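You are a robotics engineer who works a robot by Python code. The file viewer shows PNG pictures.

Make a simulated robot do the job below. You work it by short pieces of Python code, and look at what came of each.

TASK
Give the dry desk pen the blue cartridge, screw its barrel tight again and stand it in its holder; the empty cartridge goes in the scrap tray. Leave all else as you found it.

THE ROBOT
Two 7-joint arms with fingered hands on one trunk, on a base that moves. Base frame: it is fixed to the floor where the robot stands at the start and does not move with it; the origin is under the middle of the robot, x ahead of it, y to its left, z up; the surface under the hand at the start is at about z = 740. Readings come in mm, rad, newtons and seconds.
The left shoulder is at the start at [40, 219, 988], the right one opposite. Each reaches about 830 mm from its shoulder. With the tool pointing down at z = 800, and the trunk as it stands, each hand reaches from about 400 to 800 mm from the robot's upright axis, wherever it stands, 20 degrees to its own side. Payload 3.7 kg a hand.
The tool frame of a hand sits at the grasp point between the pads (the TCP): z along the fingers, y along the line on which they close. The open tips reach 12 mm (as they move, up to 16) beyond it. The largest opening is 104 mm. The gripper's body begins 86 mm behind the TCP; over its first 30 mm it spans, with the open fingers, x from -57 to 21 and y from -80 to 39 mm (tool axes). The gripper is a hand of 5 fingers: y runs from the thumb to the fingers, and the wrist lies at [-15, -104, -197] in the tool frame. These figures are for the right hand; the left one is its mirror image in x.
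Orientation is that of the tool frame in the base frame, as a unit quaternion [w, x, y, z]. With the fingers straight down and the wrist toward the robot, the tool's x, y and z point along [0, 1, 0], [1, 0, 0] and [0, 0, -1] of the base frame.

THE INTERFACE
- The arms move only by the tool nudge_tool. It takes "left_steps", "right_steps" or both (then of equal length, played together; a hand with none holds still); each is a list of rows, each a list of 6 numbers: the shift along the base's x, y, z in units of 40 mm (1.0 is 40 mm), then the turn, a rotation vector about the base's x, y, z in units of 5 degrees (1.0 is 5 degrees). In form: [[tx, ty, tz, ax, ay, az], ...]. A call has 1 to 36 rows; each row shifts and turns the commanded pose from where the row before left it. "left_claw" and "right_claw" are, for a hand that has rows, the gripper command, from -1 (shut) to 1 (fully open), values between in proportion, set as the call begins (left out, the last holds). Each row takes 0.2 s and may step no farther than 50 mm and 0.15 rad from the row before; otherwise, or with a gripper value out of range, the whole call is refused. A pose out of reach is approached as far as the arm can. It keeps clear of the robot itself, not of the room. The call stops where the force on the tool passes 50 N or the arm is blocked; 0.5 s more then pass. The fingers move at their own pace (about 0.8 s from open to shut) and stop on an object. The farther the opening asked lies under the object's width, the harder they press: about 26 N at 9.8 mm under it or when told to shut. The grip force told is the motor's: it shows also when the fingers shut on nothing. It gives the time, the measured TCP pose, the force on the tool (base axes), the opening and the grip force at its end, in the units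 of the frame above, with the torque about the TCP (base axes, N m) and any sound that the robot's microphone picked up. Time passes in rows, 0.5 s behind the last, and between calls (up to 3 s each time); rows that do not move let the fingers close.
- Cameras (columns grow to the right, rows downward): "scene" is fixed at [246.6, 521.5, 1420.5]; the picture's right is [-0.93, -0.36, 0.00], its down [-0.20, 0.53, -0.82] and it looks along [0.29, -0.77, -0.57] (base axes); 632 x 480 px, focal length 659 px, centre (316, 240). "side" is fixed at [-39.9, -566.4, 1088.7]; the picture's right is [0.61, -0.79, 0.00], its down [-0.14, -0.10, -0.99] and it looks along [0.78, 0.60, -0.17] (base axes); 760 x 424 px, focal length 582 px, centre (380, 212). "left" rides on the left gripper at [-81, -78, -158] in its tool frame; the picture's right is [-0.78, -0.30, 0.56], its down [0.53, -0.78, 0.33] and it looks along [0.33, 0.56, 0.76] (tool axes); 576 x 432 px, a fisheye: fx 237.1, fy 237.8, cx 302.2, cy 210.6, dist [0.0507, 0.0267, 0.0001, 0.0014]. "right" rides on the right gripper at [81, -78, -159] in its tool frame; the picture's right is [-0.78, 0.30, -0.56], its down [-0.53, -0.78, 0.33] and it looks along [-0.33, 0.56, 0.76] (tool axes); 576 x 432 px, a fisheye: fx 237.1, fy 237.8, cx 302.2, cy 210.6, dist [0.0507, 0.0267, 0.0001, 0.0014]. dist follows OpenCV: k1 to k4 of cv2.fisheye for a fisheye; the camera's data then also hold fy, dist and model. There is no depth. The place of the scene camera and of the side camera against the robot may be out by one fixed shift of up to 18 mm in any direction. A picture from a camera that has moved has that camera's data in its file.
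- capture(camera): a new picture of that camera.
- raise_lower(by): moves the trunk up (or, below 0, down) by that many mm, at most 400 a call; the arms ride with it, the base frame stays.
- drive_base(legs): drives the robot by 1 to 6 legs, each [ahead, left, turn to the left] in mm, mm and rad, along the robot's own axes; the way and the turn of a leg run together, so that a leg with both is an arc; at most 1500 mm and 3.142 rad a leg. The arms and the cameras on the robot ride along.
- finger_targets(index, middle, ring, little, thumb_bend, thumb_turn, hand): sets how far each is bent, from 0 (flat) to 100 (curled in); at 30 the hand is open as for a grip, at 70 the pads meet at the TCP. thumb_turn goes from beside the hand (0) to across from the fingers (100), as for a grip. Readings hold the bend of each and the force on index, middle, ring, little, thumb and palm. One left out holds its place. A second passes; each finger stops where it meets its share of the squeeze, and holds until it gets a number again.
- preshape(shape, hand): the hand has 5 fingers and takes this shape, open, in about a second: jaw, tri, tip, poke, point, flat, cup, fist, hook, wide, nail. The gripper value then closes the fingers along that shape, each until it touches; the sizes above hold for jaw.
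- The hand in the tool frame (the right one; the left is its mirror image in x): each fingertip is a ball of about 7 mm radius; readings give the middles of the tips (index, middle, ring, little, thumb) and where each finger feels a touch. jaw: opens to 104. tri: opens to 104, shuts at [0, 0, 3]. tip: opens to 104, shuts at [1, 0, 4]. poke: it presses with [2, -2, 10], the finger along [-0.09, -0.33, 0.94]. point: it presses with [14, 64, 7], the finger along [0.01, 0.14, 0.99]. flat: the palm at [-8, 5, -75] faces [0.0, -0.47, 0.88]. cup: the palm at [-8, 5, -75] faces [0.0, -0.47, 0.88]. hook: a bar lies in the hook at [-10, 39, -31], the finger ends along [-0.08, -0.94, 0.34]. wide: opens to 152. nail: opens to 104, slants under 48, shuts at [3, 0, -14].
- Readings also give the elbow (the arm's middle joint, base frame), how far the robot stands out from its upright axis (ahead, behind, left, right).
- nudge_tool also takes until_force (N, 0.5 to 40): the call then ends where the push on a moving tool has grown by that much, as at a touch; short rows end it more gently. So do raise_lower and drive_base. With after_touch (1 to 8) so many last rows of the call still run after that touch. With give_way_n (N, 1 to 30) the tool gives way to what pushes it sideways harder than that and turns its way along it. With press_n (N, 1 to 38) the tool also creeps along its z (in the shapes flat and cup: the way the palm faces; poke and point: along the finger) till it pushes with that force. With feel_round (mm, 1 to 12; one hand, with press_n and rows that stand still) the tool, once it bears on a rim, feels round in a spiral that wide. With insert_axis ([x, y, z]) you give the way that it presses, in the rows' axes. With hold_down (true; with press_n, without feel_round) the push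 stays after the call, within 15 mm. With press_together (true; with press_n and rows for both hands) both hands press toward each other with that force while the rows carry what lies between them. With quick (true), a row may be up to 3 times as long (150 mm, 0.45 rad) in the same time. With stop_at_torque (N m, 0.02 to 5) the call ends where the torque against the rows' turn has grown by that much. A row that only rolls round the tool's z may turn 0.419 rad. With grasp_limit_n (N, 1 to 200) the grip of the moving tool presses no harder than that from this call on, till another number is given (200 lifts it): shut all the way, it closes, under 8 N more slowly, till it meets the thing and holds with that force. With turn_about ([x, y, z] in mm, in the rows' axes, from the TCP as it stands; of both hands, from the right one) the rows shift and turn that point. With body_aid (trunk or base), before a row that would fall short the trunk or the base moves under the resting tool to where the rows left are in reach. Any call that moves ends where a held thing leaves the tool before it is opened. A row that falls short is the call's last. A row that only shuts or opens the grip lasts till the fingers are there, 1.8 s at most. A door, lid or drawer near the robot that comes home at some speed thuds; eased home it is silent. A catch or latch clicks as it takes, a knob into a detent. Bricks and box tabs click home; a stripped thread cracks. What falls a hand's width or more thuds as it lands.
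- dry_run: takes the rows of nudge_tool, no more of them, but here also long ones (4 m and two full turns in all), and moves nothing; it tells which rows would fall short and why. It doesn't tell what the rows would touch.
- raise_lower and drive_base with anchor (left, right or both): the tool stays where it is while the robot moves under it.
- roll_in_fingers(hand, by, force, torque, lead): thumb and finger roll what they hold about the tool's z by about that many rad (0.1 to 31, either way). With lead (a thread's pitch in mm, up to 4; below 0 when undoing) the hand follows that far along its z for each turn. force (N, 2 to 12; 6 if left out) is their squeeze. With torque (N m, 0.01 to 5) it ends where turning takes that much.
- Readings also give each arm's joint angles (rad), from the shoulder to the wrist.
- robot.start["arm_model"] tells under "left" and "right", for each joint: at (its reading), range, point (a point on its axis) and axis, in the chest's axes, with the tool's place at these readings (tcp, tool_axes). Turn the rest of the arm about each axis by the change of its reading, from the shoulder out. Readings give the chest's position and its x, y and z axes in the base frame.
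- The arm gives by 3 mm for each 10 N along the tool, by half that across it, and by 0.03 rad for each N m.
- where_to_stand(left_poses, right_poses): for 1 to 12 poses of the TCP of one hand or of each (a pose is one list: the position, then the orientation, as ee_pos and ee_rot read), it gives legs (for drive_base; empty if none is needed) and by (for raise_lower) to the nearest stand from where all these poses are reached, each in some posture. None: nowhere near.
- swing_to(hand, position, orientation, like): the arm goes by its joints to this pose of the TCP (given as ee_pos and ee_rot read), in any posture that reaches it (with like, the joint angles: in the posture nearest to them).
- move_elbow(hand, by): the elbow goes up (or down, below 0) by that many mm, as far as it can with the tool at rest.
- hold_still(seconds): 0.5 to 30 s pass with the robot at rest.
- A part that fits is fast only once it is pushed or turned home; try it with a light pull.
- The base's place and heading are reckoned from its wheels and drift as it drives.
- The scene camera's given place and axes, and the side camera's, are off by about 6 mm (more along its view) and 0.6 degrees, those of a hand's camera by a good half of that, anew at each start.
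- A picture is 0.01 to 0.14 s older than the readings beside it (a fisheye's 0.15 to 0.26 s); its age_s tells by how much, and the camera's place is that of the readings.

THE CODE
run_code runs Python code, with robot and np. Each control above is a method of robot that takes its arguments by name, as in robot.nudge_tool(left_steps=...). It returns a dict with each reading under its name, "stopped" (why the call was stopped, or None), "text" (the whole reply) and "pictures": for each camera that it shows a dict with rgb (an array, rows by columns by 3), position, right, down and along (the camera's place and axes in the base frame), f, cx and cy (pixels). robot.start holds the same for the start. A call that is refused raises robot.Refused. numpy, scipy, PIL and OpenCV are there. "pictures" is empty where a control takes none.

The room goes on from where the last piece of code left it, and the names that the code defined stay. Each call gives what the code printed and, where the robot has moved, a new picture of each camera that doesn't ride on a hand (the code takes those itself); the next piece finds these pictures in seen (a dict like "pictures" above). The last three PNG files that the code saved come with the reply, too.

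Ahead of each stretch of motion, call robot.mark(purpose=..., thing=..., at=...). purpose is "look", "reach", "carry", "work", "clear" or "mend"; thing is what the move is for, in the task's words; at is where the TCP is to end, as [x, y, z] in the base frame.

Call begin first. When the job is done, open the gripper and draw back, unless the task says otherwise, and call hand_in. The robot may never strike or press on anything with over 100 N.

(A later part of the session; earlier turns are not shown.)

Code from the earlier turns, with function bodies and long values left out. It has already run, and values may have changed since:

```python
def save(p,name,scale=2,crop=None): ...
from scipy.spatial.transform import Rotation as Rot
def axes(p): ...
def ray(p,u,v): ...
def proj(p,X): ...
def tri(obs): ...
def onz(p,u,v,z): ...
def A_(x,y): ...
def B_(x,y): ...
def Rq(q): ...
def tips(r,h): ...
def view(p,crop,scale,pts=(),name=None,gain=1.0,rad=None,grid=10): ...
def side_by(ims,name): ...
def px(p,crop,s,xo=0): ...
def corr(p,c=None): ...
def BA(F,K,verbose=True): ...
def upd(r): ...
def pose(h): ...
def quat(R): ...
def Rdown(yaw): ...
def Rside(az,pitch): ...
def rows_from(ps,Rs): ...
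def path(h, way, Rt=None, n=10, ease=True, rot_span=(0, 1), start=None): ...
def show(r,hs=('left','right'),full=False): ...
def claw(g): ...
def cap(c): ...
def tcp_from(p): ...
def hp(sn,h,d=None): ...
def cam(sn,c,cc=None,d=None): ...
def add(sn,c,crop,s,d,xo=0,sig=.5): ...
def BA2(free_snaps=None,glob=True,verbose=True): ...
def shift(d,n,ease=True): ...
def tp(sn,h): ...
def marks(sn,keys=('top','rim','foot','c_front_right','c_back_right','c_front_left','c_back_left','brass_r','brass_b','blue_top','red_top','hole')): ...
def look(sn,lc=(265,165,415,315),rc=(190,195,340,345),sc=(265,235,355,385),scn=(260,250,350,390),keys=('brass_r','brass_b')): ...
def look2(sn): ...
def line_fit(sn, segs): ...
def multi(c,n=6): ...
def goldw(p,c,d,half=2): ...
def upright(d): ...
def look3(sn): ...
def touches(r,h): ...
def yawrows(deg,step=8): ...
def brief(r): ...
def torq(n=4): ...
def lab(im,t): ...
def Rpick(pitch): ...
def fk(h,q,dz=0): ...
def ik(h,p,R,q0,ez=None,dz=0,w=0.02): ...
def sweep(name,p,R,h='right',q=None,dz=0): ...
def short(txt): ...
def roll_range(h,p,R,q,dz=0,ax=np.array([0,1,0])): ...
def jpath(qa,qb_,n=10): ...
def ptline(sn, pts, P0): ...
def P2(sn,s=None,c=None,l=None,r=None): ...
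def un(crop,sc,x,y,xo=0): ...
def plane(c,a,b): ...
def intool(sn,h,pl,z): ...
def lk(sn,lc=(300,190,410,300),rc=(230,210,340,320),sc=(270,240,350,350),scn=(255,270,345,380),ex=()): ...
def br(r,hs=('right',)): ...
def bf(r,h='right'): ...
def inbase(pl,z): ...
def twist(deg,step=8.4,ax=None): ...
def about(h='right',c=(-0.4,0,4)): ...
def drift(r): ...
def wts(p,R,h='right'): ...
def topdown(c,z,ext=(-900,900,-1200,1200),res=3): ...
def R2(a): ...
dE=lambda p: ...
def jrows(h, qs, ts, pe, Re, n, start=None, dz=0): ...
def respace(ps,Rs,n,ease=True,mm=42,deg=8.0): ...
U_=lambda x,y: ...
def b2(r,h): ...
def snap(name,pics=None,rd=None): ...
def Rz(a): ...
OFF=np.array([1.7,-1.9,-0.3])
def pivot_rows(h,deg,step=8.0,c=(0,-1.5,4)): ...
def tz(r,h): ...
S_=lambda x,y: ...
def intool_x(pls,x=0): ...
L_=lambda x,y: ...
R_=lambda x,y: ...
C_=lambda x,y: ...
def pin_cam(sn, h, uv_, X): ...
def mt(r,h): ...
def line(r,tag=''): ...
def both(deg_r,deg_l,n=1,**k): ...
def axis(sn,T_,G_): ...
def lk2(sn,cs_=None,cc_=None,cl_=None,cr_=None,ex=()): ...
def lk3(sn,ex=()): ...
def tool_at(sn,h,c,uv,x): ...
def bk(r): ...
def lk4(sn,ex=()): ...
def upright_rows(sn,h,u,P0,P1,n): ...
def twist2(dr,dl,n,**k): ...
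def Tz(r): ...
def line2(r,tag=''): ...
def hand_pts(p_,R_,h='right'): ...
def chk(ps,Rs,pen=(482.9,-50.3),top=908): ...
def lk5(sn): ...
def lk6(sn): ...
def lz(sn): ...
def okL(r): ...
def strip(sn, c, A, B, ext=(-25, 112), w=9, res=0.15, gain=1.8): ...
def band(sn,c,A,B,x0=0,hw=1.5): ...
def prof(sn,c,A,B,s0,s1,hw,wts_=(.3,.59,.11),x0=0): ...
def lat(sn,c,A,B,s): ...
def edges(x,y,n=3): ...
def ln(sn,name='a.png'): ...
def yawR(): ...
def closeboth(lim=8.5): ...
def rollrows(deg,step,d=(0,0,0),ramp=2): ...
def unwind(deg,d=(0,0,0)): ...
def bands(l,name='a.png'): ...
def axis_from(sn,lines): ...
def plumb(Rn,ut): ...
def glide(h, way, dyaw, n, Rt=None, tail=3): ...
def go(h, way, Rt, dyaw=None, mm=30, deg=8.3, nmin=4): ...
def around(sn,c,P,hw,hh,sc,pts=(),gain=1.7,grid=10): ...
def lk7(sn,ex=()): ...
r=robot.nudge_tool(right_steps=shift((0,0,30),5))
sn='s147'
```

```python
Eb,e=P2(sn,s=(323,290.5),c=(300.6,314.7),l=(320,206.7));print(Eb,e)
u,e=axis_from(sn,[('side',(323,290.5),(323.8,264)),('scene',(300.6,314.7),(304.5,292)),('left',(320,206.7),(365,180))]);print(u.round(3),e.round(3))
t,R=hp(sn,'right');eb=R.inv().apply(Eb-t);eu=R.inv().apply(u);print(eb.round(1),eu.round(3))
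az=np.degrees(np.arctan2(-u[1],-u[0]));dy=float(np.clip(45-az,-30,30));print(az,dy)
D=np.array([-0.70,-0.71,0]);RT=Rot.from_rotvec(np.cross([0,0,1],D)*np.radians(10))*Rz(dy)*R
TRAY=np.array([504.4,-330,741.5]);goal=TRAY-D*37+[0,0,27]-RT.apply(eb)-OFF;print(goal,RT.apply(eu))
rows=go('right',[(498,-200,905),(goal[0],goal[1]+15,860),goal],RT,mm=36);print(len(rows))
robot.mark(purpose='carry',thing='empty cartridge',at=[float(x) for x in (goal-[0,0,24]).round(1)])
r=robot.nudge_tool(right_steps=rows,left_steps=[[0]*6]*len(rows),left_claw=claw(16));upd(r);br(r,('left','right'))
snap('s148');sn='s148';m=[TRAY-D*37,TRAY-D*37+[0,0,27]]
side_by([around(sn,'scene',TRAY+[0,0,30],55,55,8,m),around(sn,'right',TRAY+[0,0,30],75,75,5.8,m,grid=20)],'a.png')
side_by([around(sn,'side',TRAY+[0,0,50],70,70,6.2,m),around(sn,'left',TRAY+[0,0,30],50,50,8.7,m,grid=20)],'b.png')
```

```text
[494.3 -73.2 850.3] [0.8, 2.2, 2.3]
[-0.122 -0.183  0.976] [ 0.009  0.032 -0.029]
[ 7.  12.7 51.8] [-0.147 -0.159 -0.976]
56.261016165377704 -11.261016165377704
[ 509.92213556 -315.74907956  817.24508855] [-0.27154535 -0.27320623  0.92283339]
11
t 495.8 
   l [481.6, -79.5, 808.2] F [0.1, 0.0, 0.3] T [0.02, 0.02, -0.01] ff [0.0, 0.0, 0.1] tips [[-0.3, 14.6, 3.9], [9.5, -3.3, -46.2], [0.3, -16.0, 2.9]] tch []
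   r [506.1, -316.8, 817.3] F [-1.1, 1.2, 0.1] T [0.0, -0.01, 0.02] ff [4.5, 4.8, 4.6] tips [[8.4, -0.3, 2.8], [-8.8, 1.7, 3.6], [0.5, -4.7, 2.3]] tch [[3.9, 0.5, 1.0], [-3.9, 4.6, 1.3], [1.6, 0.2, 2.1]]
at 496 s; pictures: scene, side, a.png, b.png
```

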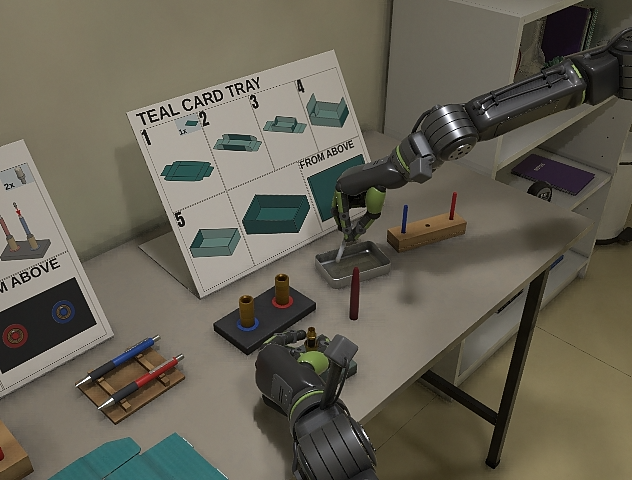

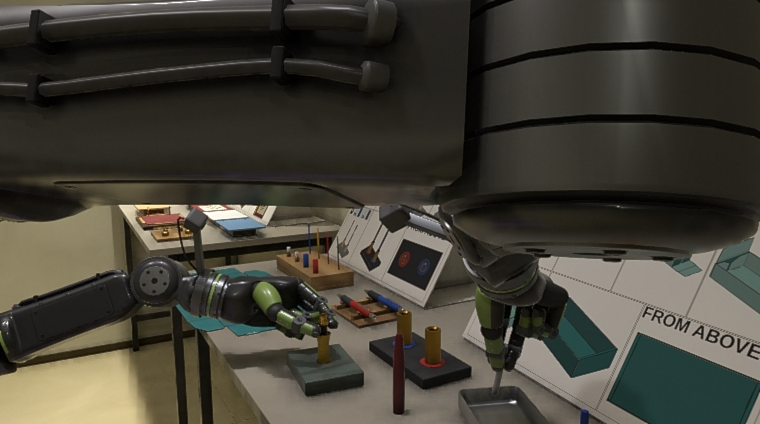

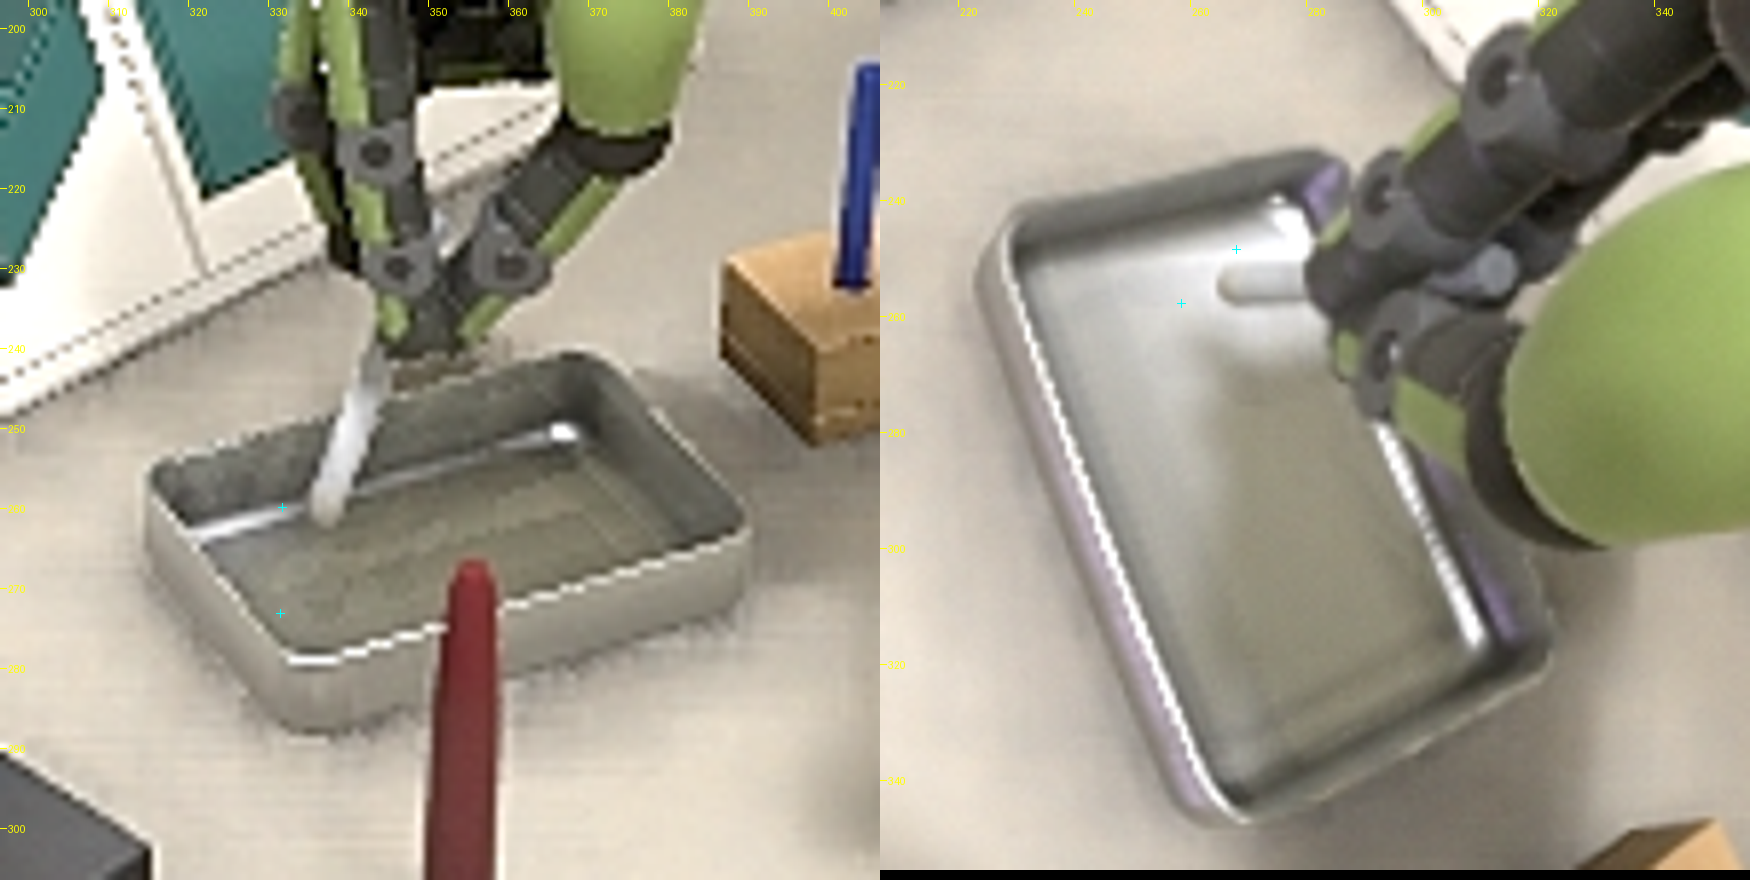

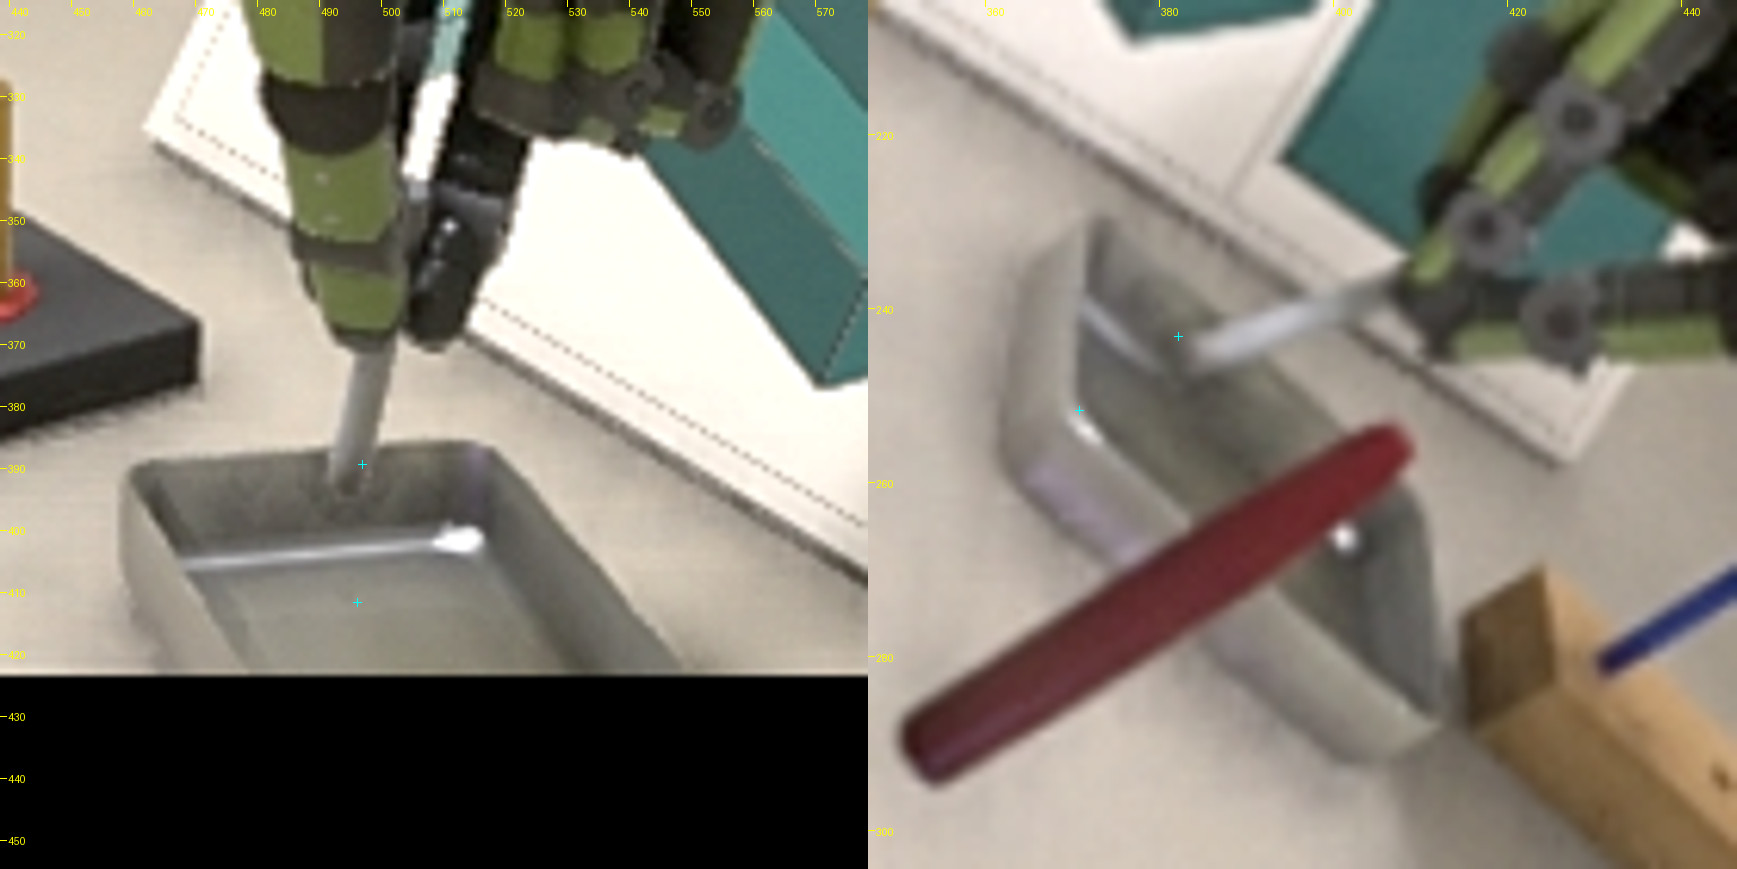

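```python
Eb,e=P2(sn,s=(494,393.5),c=(337,261),l=(382,246),r=(266.5,254.5));print(Eb,e)
d=TRAY-D*38+[0,0,3.5]-Eb;print(d)
r=robot.nudge_tool(right_steps=shift(d,4));upd(r);br(r,('right',))
robot.mark(purpose='clear',thing='empty cartridge',at=[490,-340,860])
r=robot.nudge_tool(right_steps=[[0]*6],right_claw=claw(80));upd(r);br(r,('right',))
snap('s149');sn='s149'
side_by([around(sn,'scene',TRAY+[0,0,30],55,55,8,m),around(sn,'right',TRAY+[0,0,30],75,75,5.8,m,grid=20)],'a.png')
view(cam(sn,'right'),(0,0,576,432),2.5,[],gain=1.4,grid=50,name='b.png')
```

```text
[ 524.1 -304.4  766.6] [1.1, 2.4, 2.7, 0.9]
[  6.9    1.38 -21.6 ]
t 497.1 
   r [515.1, -314.9, 796.1] F [-0.6, 0.3, -0.4] T [0.01, -0.01, 0.0] ff [4.7, 4.7, 4.8] tips [[8.4, -0.3, 2.8], [-8.8, 1.7, 3.6], [0.5, -4.7, 2.3]] tch [[3.8, 1.5, 1.9], [-4.1, 4.7, 0.9], [1.6, 0.3, 2.2]]
t 498.4 
   r [515.2, -314.8, 795.8] F [0.05, 0.01, 0.22] T [0.0, 0.02, 0.01] ff [0.1, 0.0, 0.1] tips [[8.0, 47.5, 4.1], [-9.0, 46.9, 4.1], [0.5, -48.9, 1.8]] tch []
at 498 s; pictures: scene, side, a.png, b.png
```

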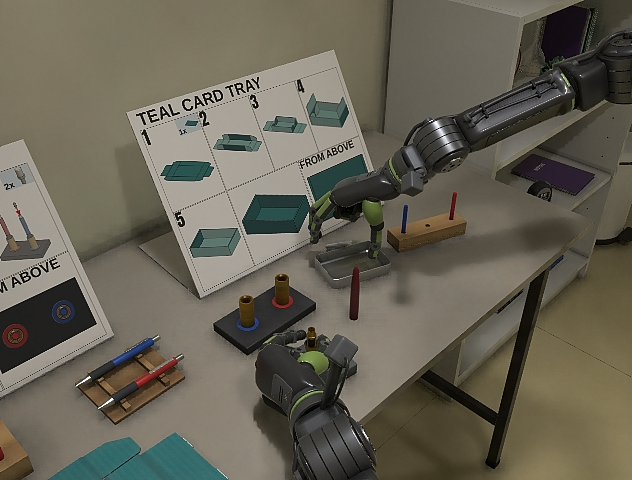

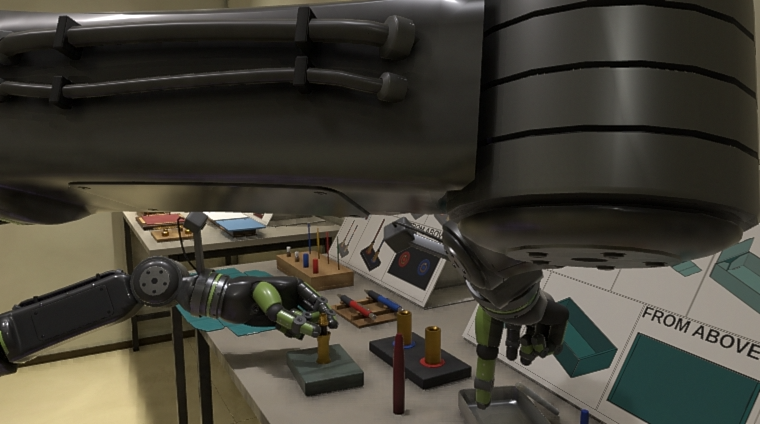

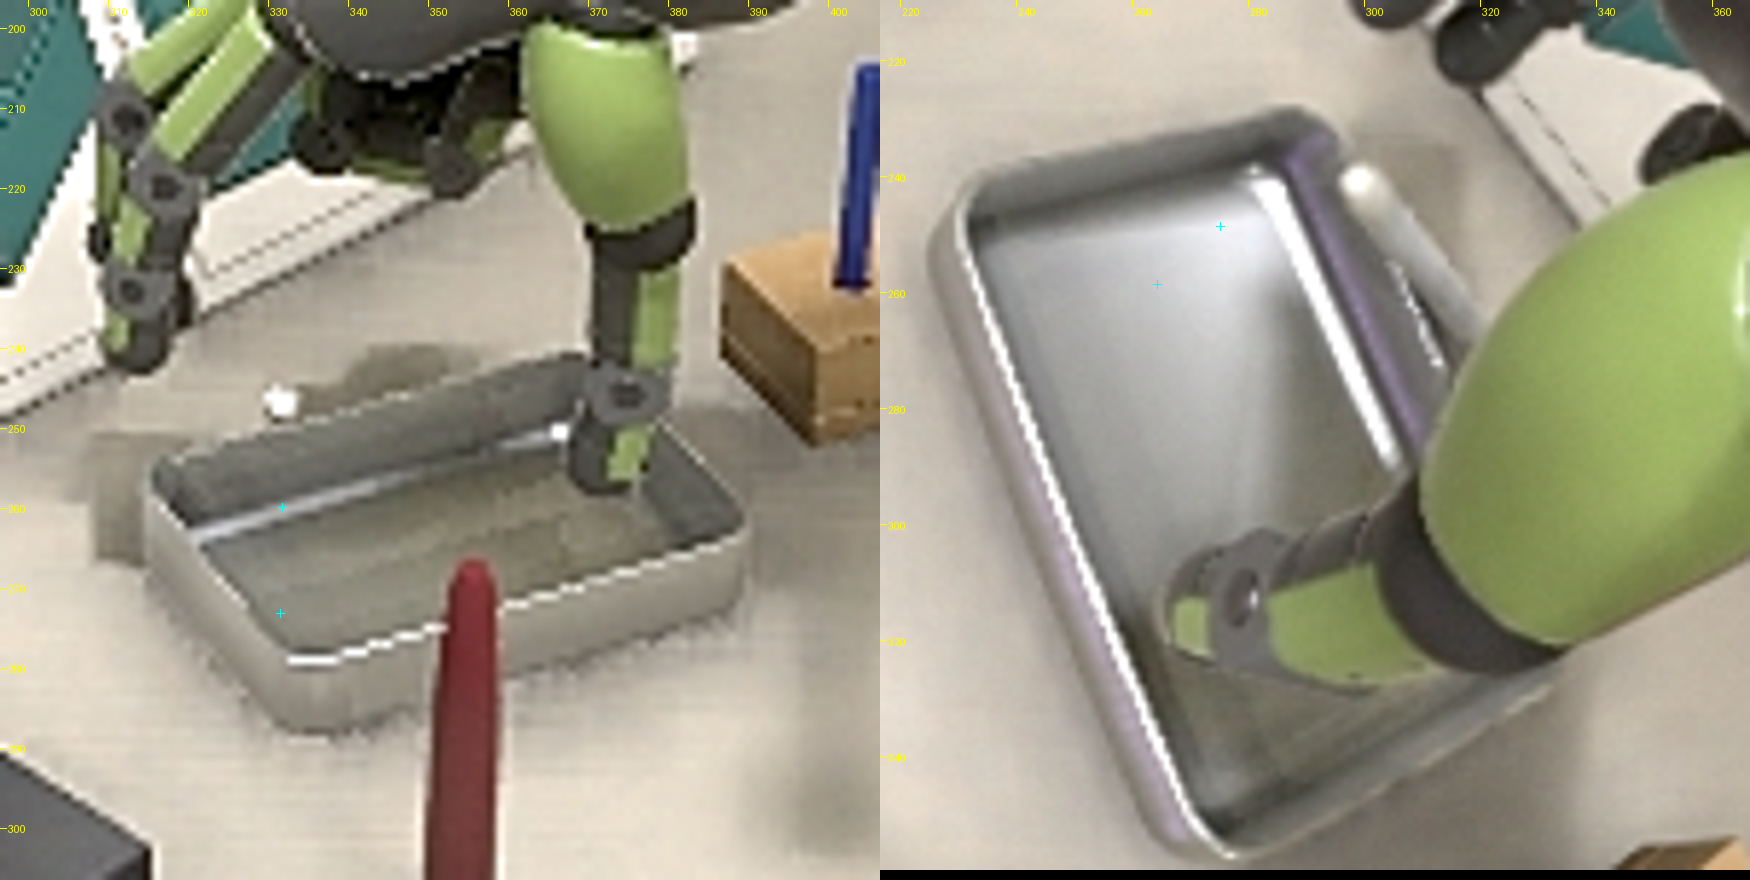

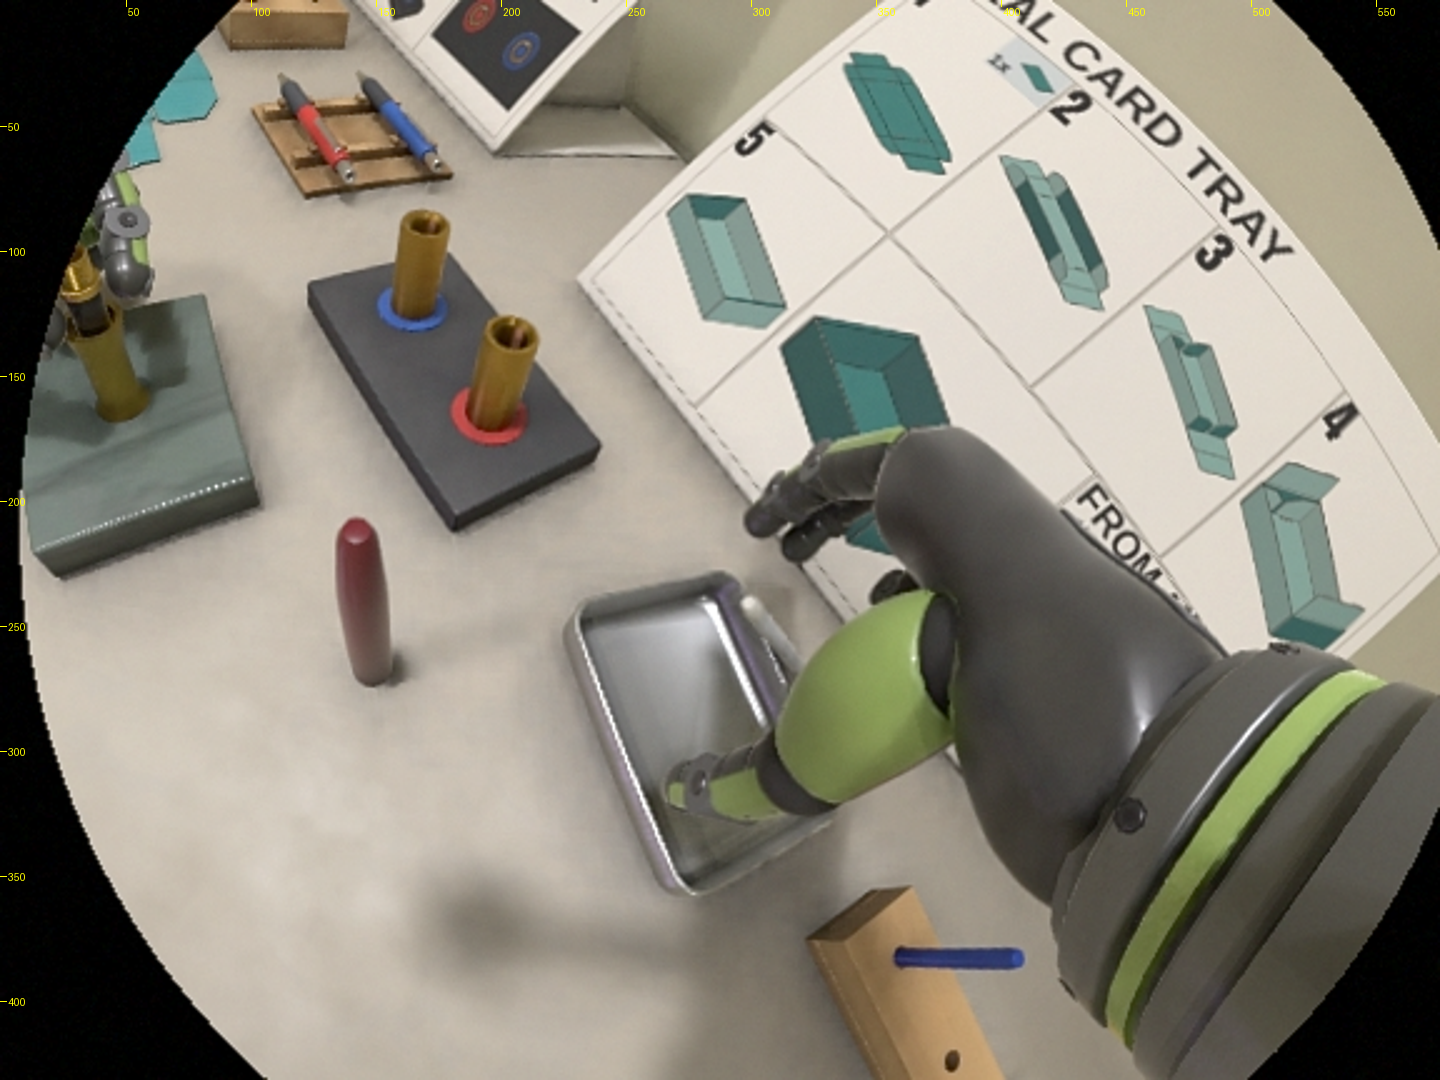

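```python
snap('s150');sn='s150'
side_by([around(sn,'scene',TRAY+[0,0,10],60,50,8,[],gain=1.4),around(sn,'right',TRAY+[20,0,10],75,75,5.4,[],grid=20,gain=1.3)],'a.png')
side_by([view(cam(sn,'side'),(450,350,620,424),7,[],gain=1.4,grid=10),around(sn,'left',TRAY+[0,0,10],40,40,6.5,[],grid=20,gain=1.4)],'b.png')
```

```text
at 499 s; pictures: a.png, b.png
```

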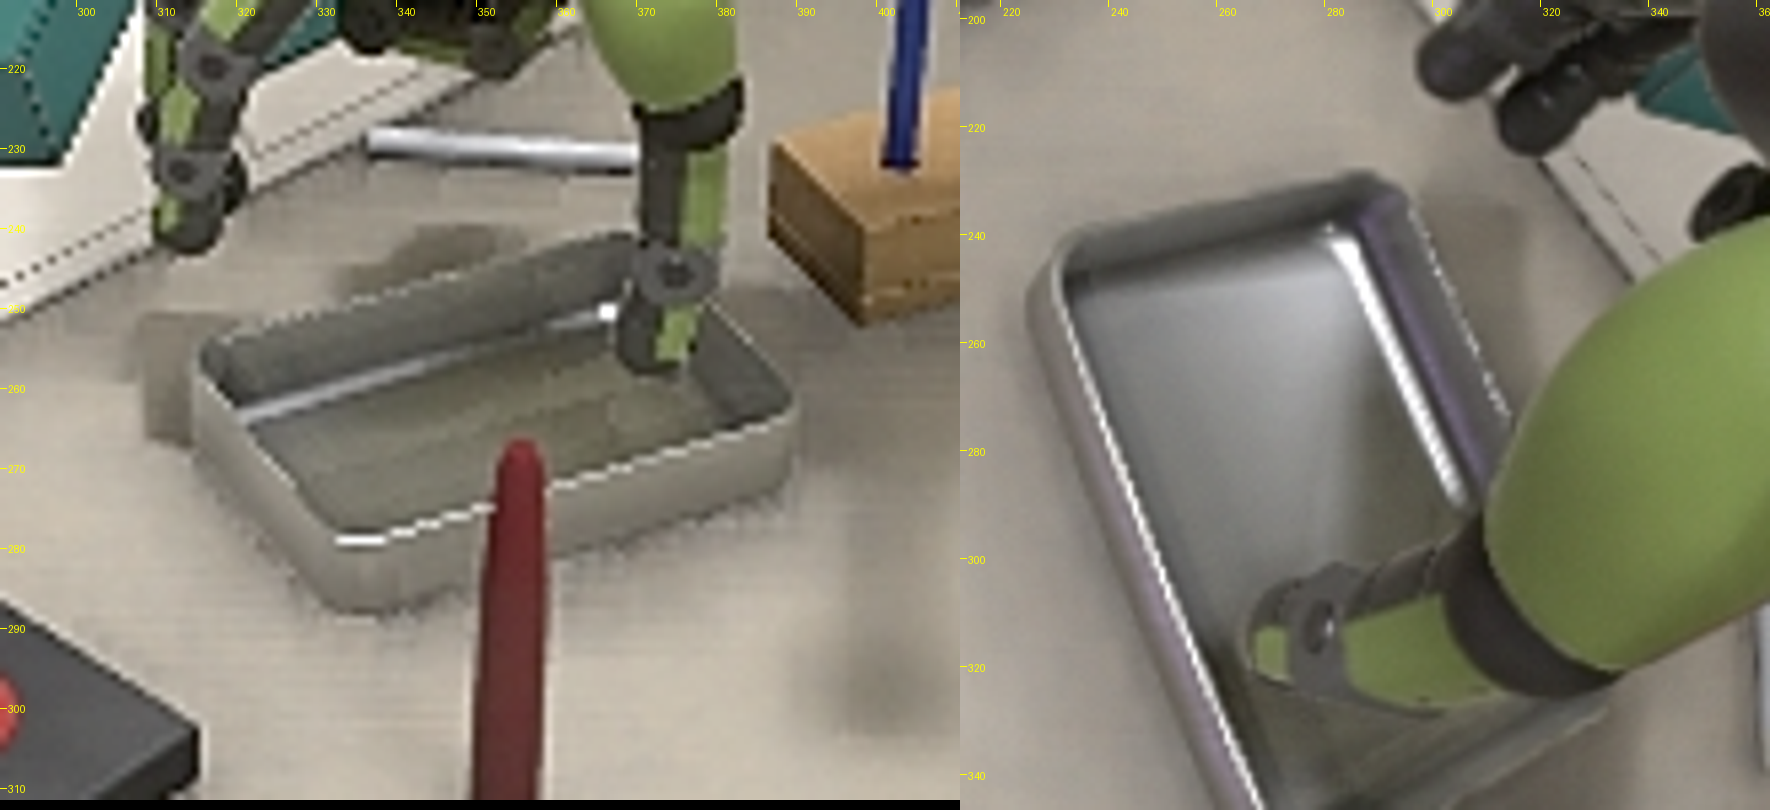

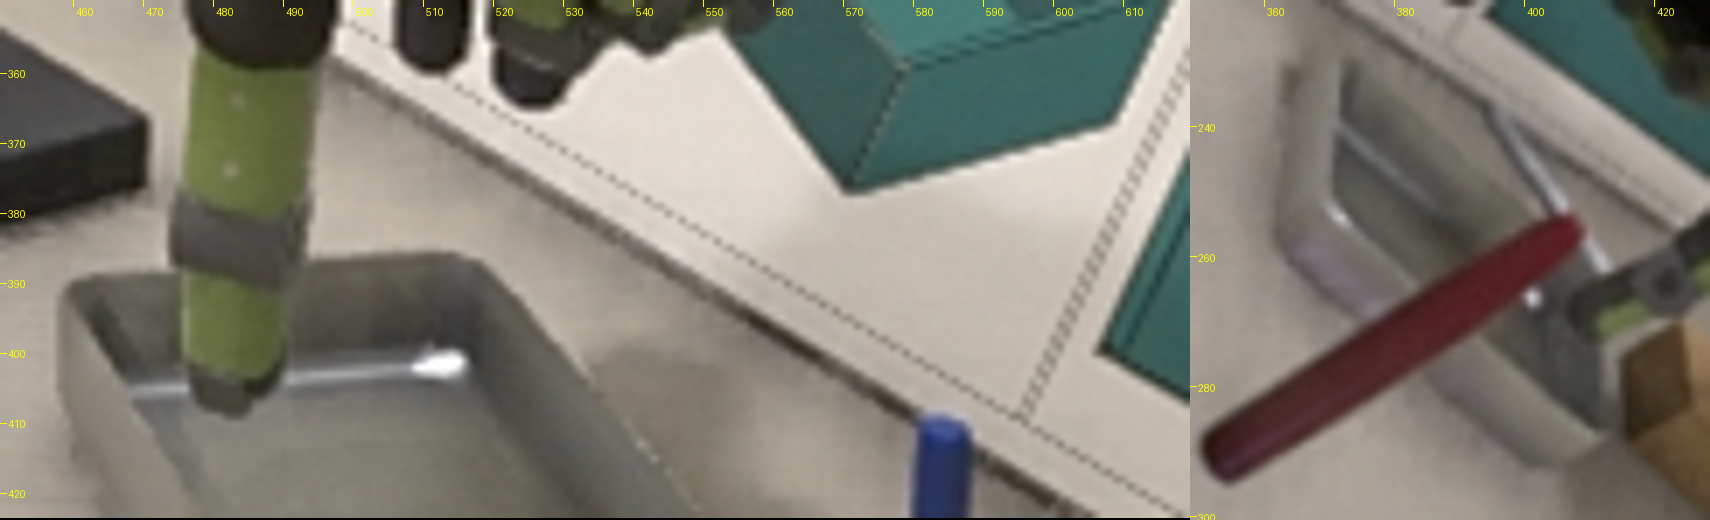

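```python
sc=cam(sn,'scene')
A=onz(sc,336.5,228.6,743.5);B=onz(sc,370,231.3,743.5);print(A.round(1),B.round(1),np.linalg.norm(A-B))
print('left',onz(cam(sn,'left'),394.5,237.3,743.5).round(1),onz(cam(sn,'left'),413,263,743.5).round(1))
s0=cam('s0','scene')
for nm,uv in(('board BL',(199.5,298)),('board BR',(384,203.5))): print(nm,onz(s0,*uv,740).round(1))
view(cam(sn,'right'),(280,180,480,420),4.5,[A,B],gain=1.4,grid=20,name='a.png')
view(sc,(130,30,480,330),4,[A,B],gain=1.4,grid=20,name='b.png')
```

```text
[ 564.9 -428.   743.5] [ 506.1 -441.4  743.5] 60.30754513325836
left [ 568.2 -424.9  743.5] [ 502.7 -446.4  743.5]
board BL [ 702.2 -171.7  740. ]
board BR [ 509.9 -547.5  740. ]
at 499 s; pictures: a.png, b.png
```

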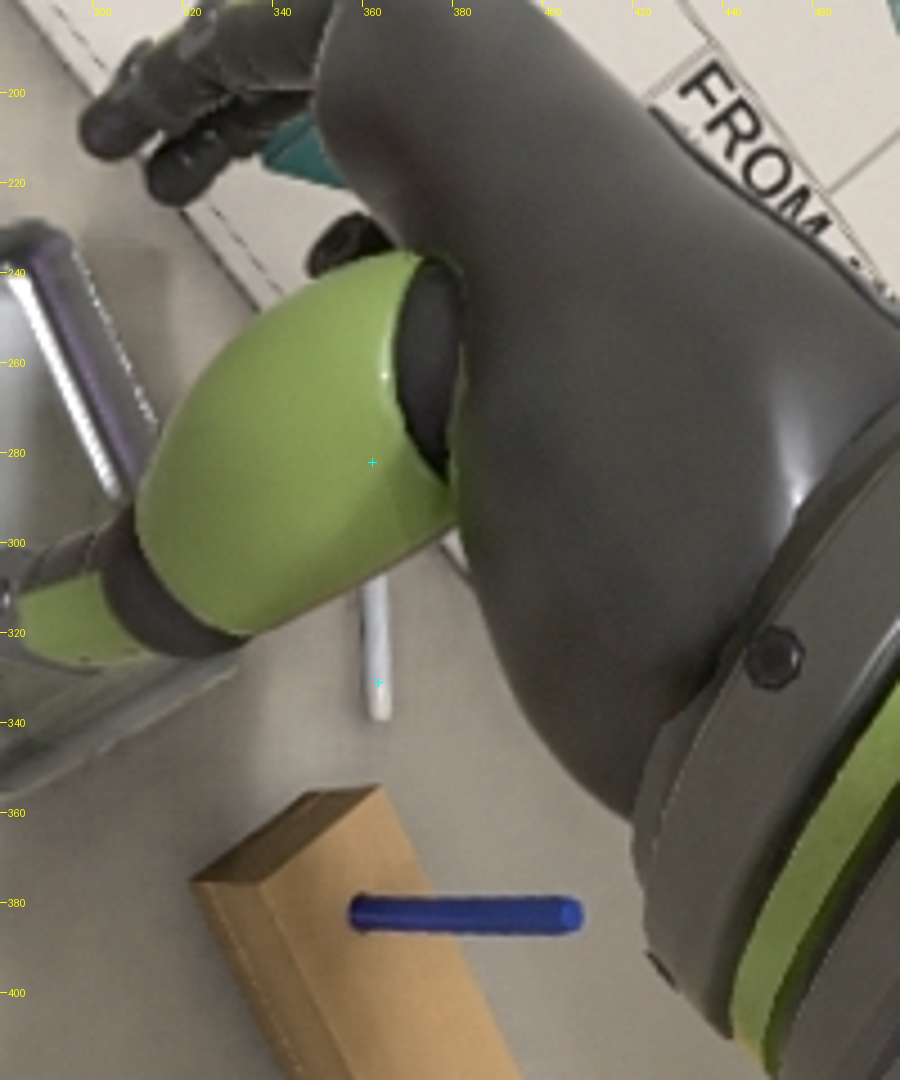

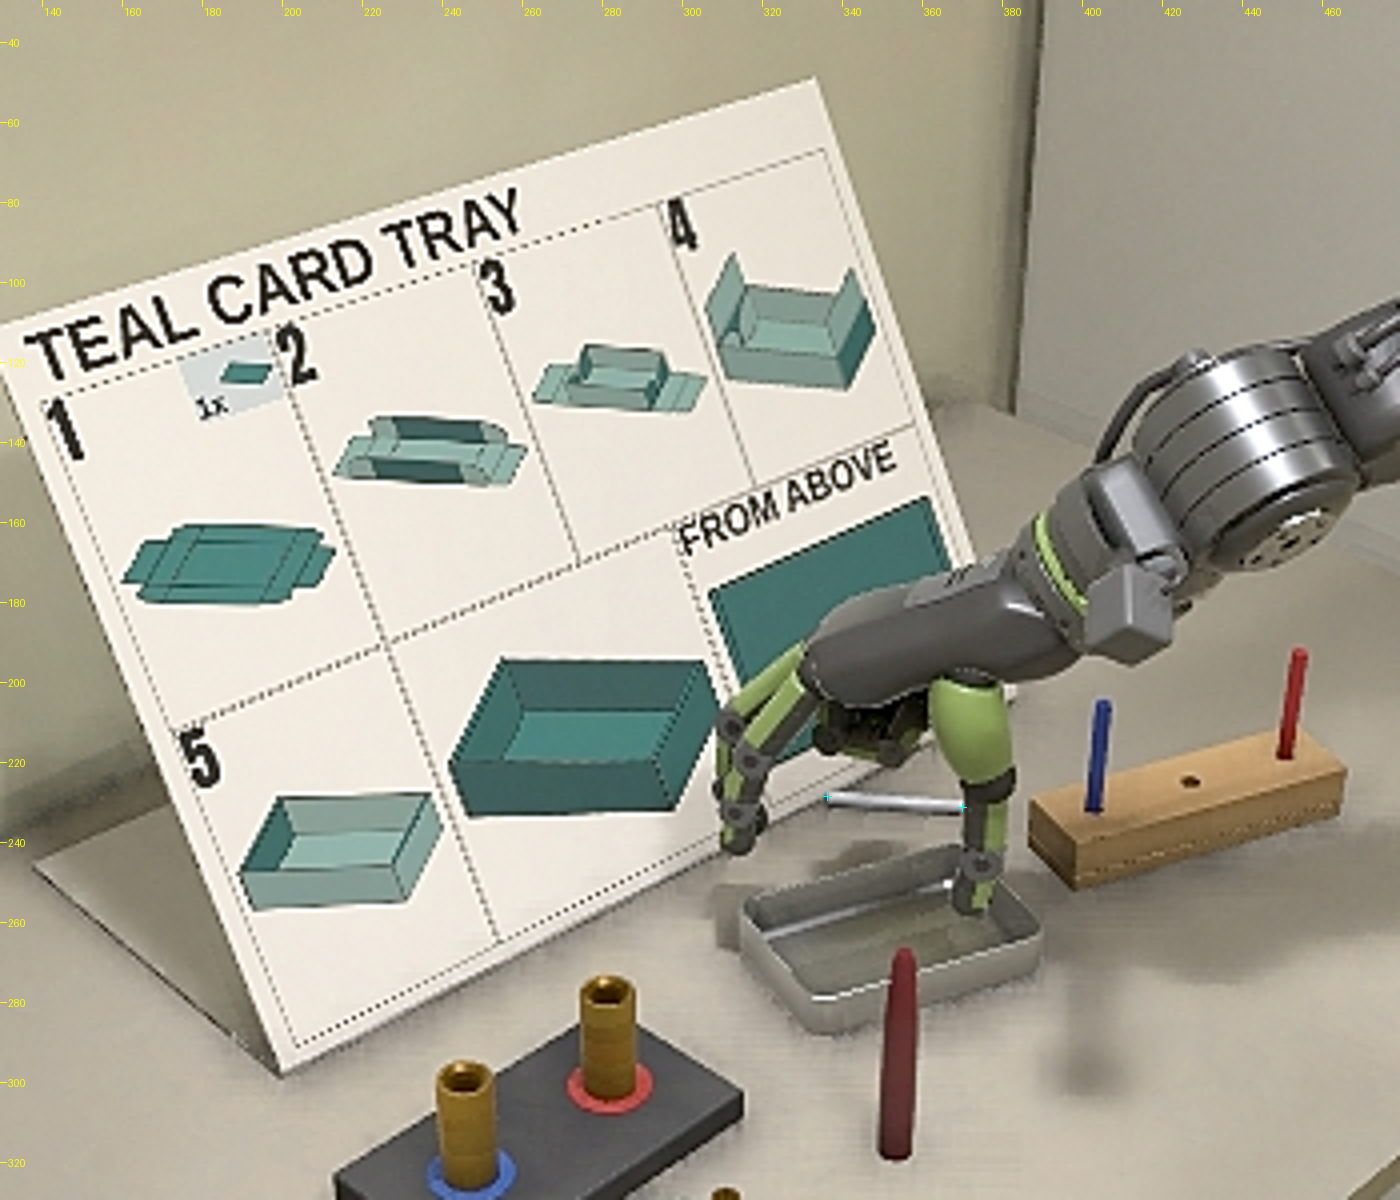

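```python
B2=onz(cam(sn,'right'),363.8,339,743.5);B3=onz(cam(sn,'right'),362.5,310,743.5);print(B2.round(1),B3.round(1))
A=np.array([566,-427,743.5]);dv=(A-B2)/np.linalg.norm(A-B2);print(dv,np.degrees(np.arctan2(dv[1],dv[0])),np.linalg.norm(A-B2))
G=A-dv*47;yaw=float(np.degrees(np.arctan2(dv[1],dv[0]))+90);RN=Rdown(yaw)
goal=np.array([G[0],G[1],778])-RN.apply([2,0,0])-OFF;print(G,goal,yaw)
rows=go('right',[(518,-335,835),(goal[0],goal[1]+10,835),goal],RN,yaw-yawR());print(len(rows))
print(robot.dry_run(right_steps=rows)['text'][:300])
p,R=pose('right');nb=np.array([-0.89,0.456,0])
for i,row in enumerate(rows):
    p=p+np.array(row[:3])*40;R=Rot.from_rotvec(np.radians(np.array(row[3:])*5))*R;H=hand_pts(p+OFF,R)
    db=((H-[702.2,-171.7,740])@nb+(H[:,2]-740)*np.tan(np.radians(22)))
    dc=np.sqrt((H[:,0]-444)**2+(H[:,1]+427)**2+np.maximum(0,H[:,2]-820)**2)
    print(i,p.round(0),'board',db[:10].min().round(0),db[10:].round(0),'blue',dc.min().round(0))
```

```text
[ 497.4 -443.6  743.5] [ 530.2 -434.8  743.5]
[0.97194833 0.23519449 0.        ] 13.603087751409563 70.57988381968337
[ 520.31842863 -438.05414118  743.5       ] [ 520.56232528 -435.68375219  778.3       ] 103.60308775140956
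16
right hand would fall short: row 15 (row 15: the arm is stretched; short by 7.0 mm and 0.07 rad; the last pose is in reach with the trunk moved by -100.0 mm; with body_aid the robot looks for a place from which the rows are in reach)
right fingertips at the last pose, as now bent (base frame): [[502
0 [ 515. -316.  799.] board 95.0 [302. 283.] blue 97.0
1 [ 516. -319.  805.] board 96.0 [303. 278.] blue 95.0
2 [ 516. -324.  814.] board 98.0 [303. 269.] blue 93.0
3 [ 517. -333.  824.] board 99.0 [301. 255.] blue 86.0
4 [ 518. -345.  830.] board 94.0 [293. 237.] blue 78.0
5 [ 519. -358.  833.] board 87.0 [282. 217.] blue 72.0
6 [ 519. -371.  835.] board 80.0 [269. 196.] blue 70.0
7 [ 519. -385.  835.] board 73.0 [253. 175.] blue 67.0
8 [ 520. -398.  834.] board 67.0 [236. 153.] blue 66.0
9 [ 520. -411.  830.] board 61.0 [217. 132.] blue 70.0
10 [ 520. -422.  823.] board 55.0 [197. 111.] blue 75.0
11 [ 521. -429.  811.] board 50.0 [177.  92.] blue 76.0
12 [ 521. -432.  798.] board 46.0 [157.  76.] blue 72.0
13 [ 521. -434.  788.] board 41.0 [143.  65.] blue 69.0
14 [ 521. -435.  782.] board 38.0 [134.  58.] blue 67.0
15 [ 521. -436.  778.] board 37.0 [129.  55.] blue 66.0
at 499 s; pictures: scene, side
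```

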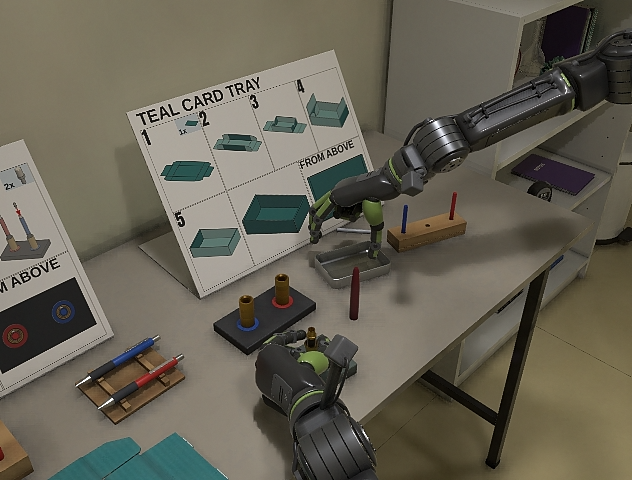

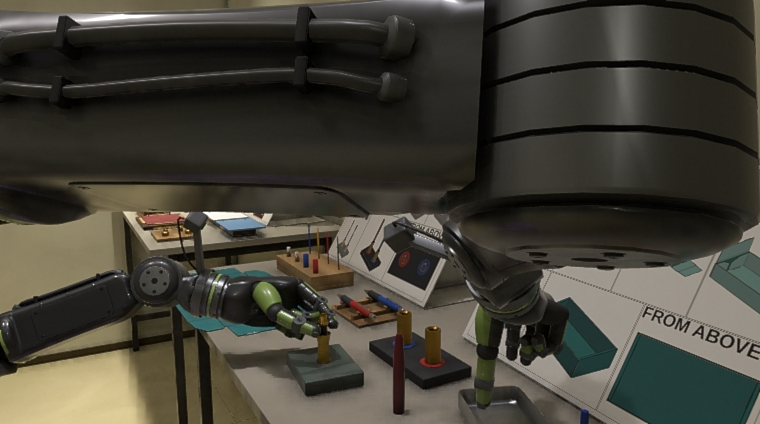

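```python
BL=[onz(s0,*uv,766.5) for uv in((387,229),(398.3,238.7),(466,222),(454,211.5))];print(np.round(BL,0))
for yw,lean in((103.6,8),(103.6,12),(103.6,16),(95,8),(95,12),(-76.4,0)):
    R1=Rdown(yw);R1=Rot.from_rotvec(-R1.apply([0,1,0])*np.radians(lean))*R1
    tipP=np.array([G[0],G[1],746]);fin=tipP-R1.apply([2,0,-12])-OFF
    rows=go('right',[(518,-335,835),(fin[0],fin[1]+10,835),fin+[0,0,40],fin-[0,0,3]],R1,yw-yawR())
    H=hand_pts(fin+OFF,R1)
    print(yw,lean,'wrist',H[11].round(0),'cam',H[10].round(0),robot.dry_run(right_steps=rows)['text'].split('\n')[0][:170])
```

```text
[[ 472. -426.  766.]
 [ 446. -404.  766.]
 [ 348. -498.  766.]
 [ 374. -524.  766.]]
103.6 8 wrist [ 536. -541.  932.] cam [ 443. -537.  881.] every row is in reach
103.6 12 wrist [ 524. -544.  930.] cam [ 434. -539.  873.] every row is in reach
103.6 16 wrist [ 511. -547.  929.] cam [ 425. -541.  866.] every row is in reach
95 8 wrist [ 521. -542.  932.] cam [ 429. -524.  881.] every row is in reach
95 12 wrist [ 508. -544.  930.] cam [ 420. -525.  873.] every row is in reach
-76.4 0 wrist [ 479. -341.  931.] cam [ 579. -344.  893.] every row is in reach
at 499 s; pictures: scene, side
```

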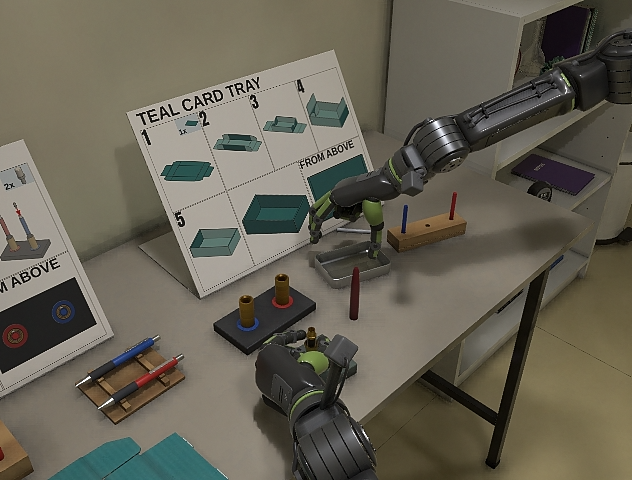

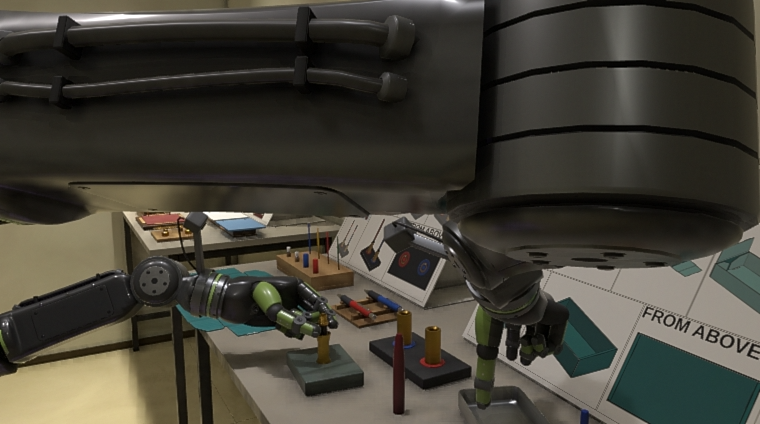

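```python
R1=Rdown(100);R1=Rot.from_rotvec(-R1.apply([0,1,0])*np.radians(10))*R1
fin=np.array([G[0],G[1],746])-R1.apply([2,0,-12])-OFF;print(fin)
robot.mark(purpose='mend',thing='empty cartridge',at=[float(x) for x in fin.round(1)])
r=robot.preshape(shape='nail',hand='right');upd(r);br(r,('right',))
rows=go('right',[(518,-335,830),(fin[0],fin[1]+8,825),fin+[0,0,30]],R1,100-yawR())
r=robot.nudge_tool(right_steps=rows,right_claw=claw(18));upd(r);br(r,('right',));print(r['right_fingertips'],r['right_finger_gap'],r['right_joint angles'])
snap('s151');sn='s151';m=list(tp(sn,'right')[[0,4]])+[G];print(np.round(m,1))
side_by([around(sn,'scene',G+[0,0,20],45,45,10,m,gain=1.4),around(sn,'right',G+[0,0,15],65,65,7,m,grid=20,gain=1.4)],'a.png')
side_by([view(cam(sn,'side'),(540,330,700,424),6,m,gain=1.4,grid=10),around(sn,'left',G+[0,0,10],30,30,9.5,m,grid=20,gain=1.4)],'b.png')
```

```text
[ 522.61024211 -435.45027676  734.82960332]
t 500.0 
   r [515.2, -314.9, 795.9] F [-0.5, 0.4, 0.0] T [0.02, -0.02, -0.02] ff [0.1, 0.1, 0.1] tips [[0.1, 58.0, 2.4], [-9.0, -2.7, -45.3], [-0.1, -58.7, 0.8]] tch []
t 503.9 
   r [522.6, -436.3, 763.9] F [-1.0, 0.4, -0.8] T [-0.02, 0.04, -0.01] ff [0.1, 0.1, 0.0] tips [[3.7, 17.2, -14.1], [-8.4, -3.9, -46.5], [2.4, -17.2, -14.5]] tch []
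[[3.7, 17.2, -14.1], [-8.4, -3.9, -46.5], [-25.6, -7.7, -55.1], [-35.9, -7.9, -62.2], [2.4, -17.2, -14.5]] 18.7 [1.414, 0.867, -1.737, 0.618, 2.396, -1.511, -2.185]
[[ 515.1 -422.4  776.9]
 [ 522.6 -456.   777.4]
 [ 520.3 -438.1  743.5]]
at 504 s; pictures: scene, side, a.png, b.png
```

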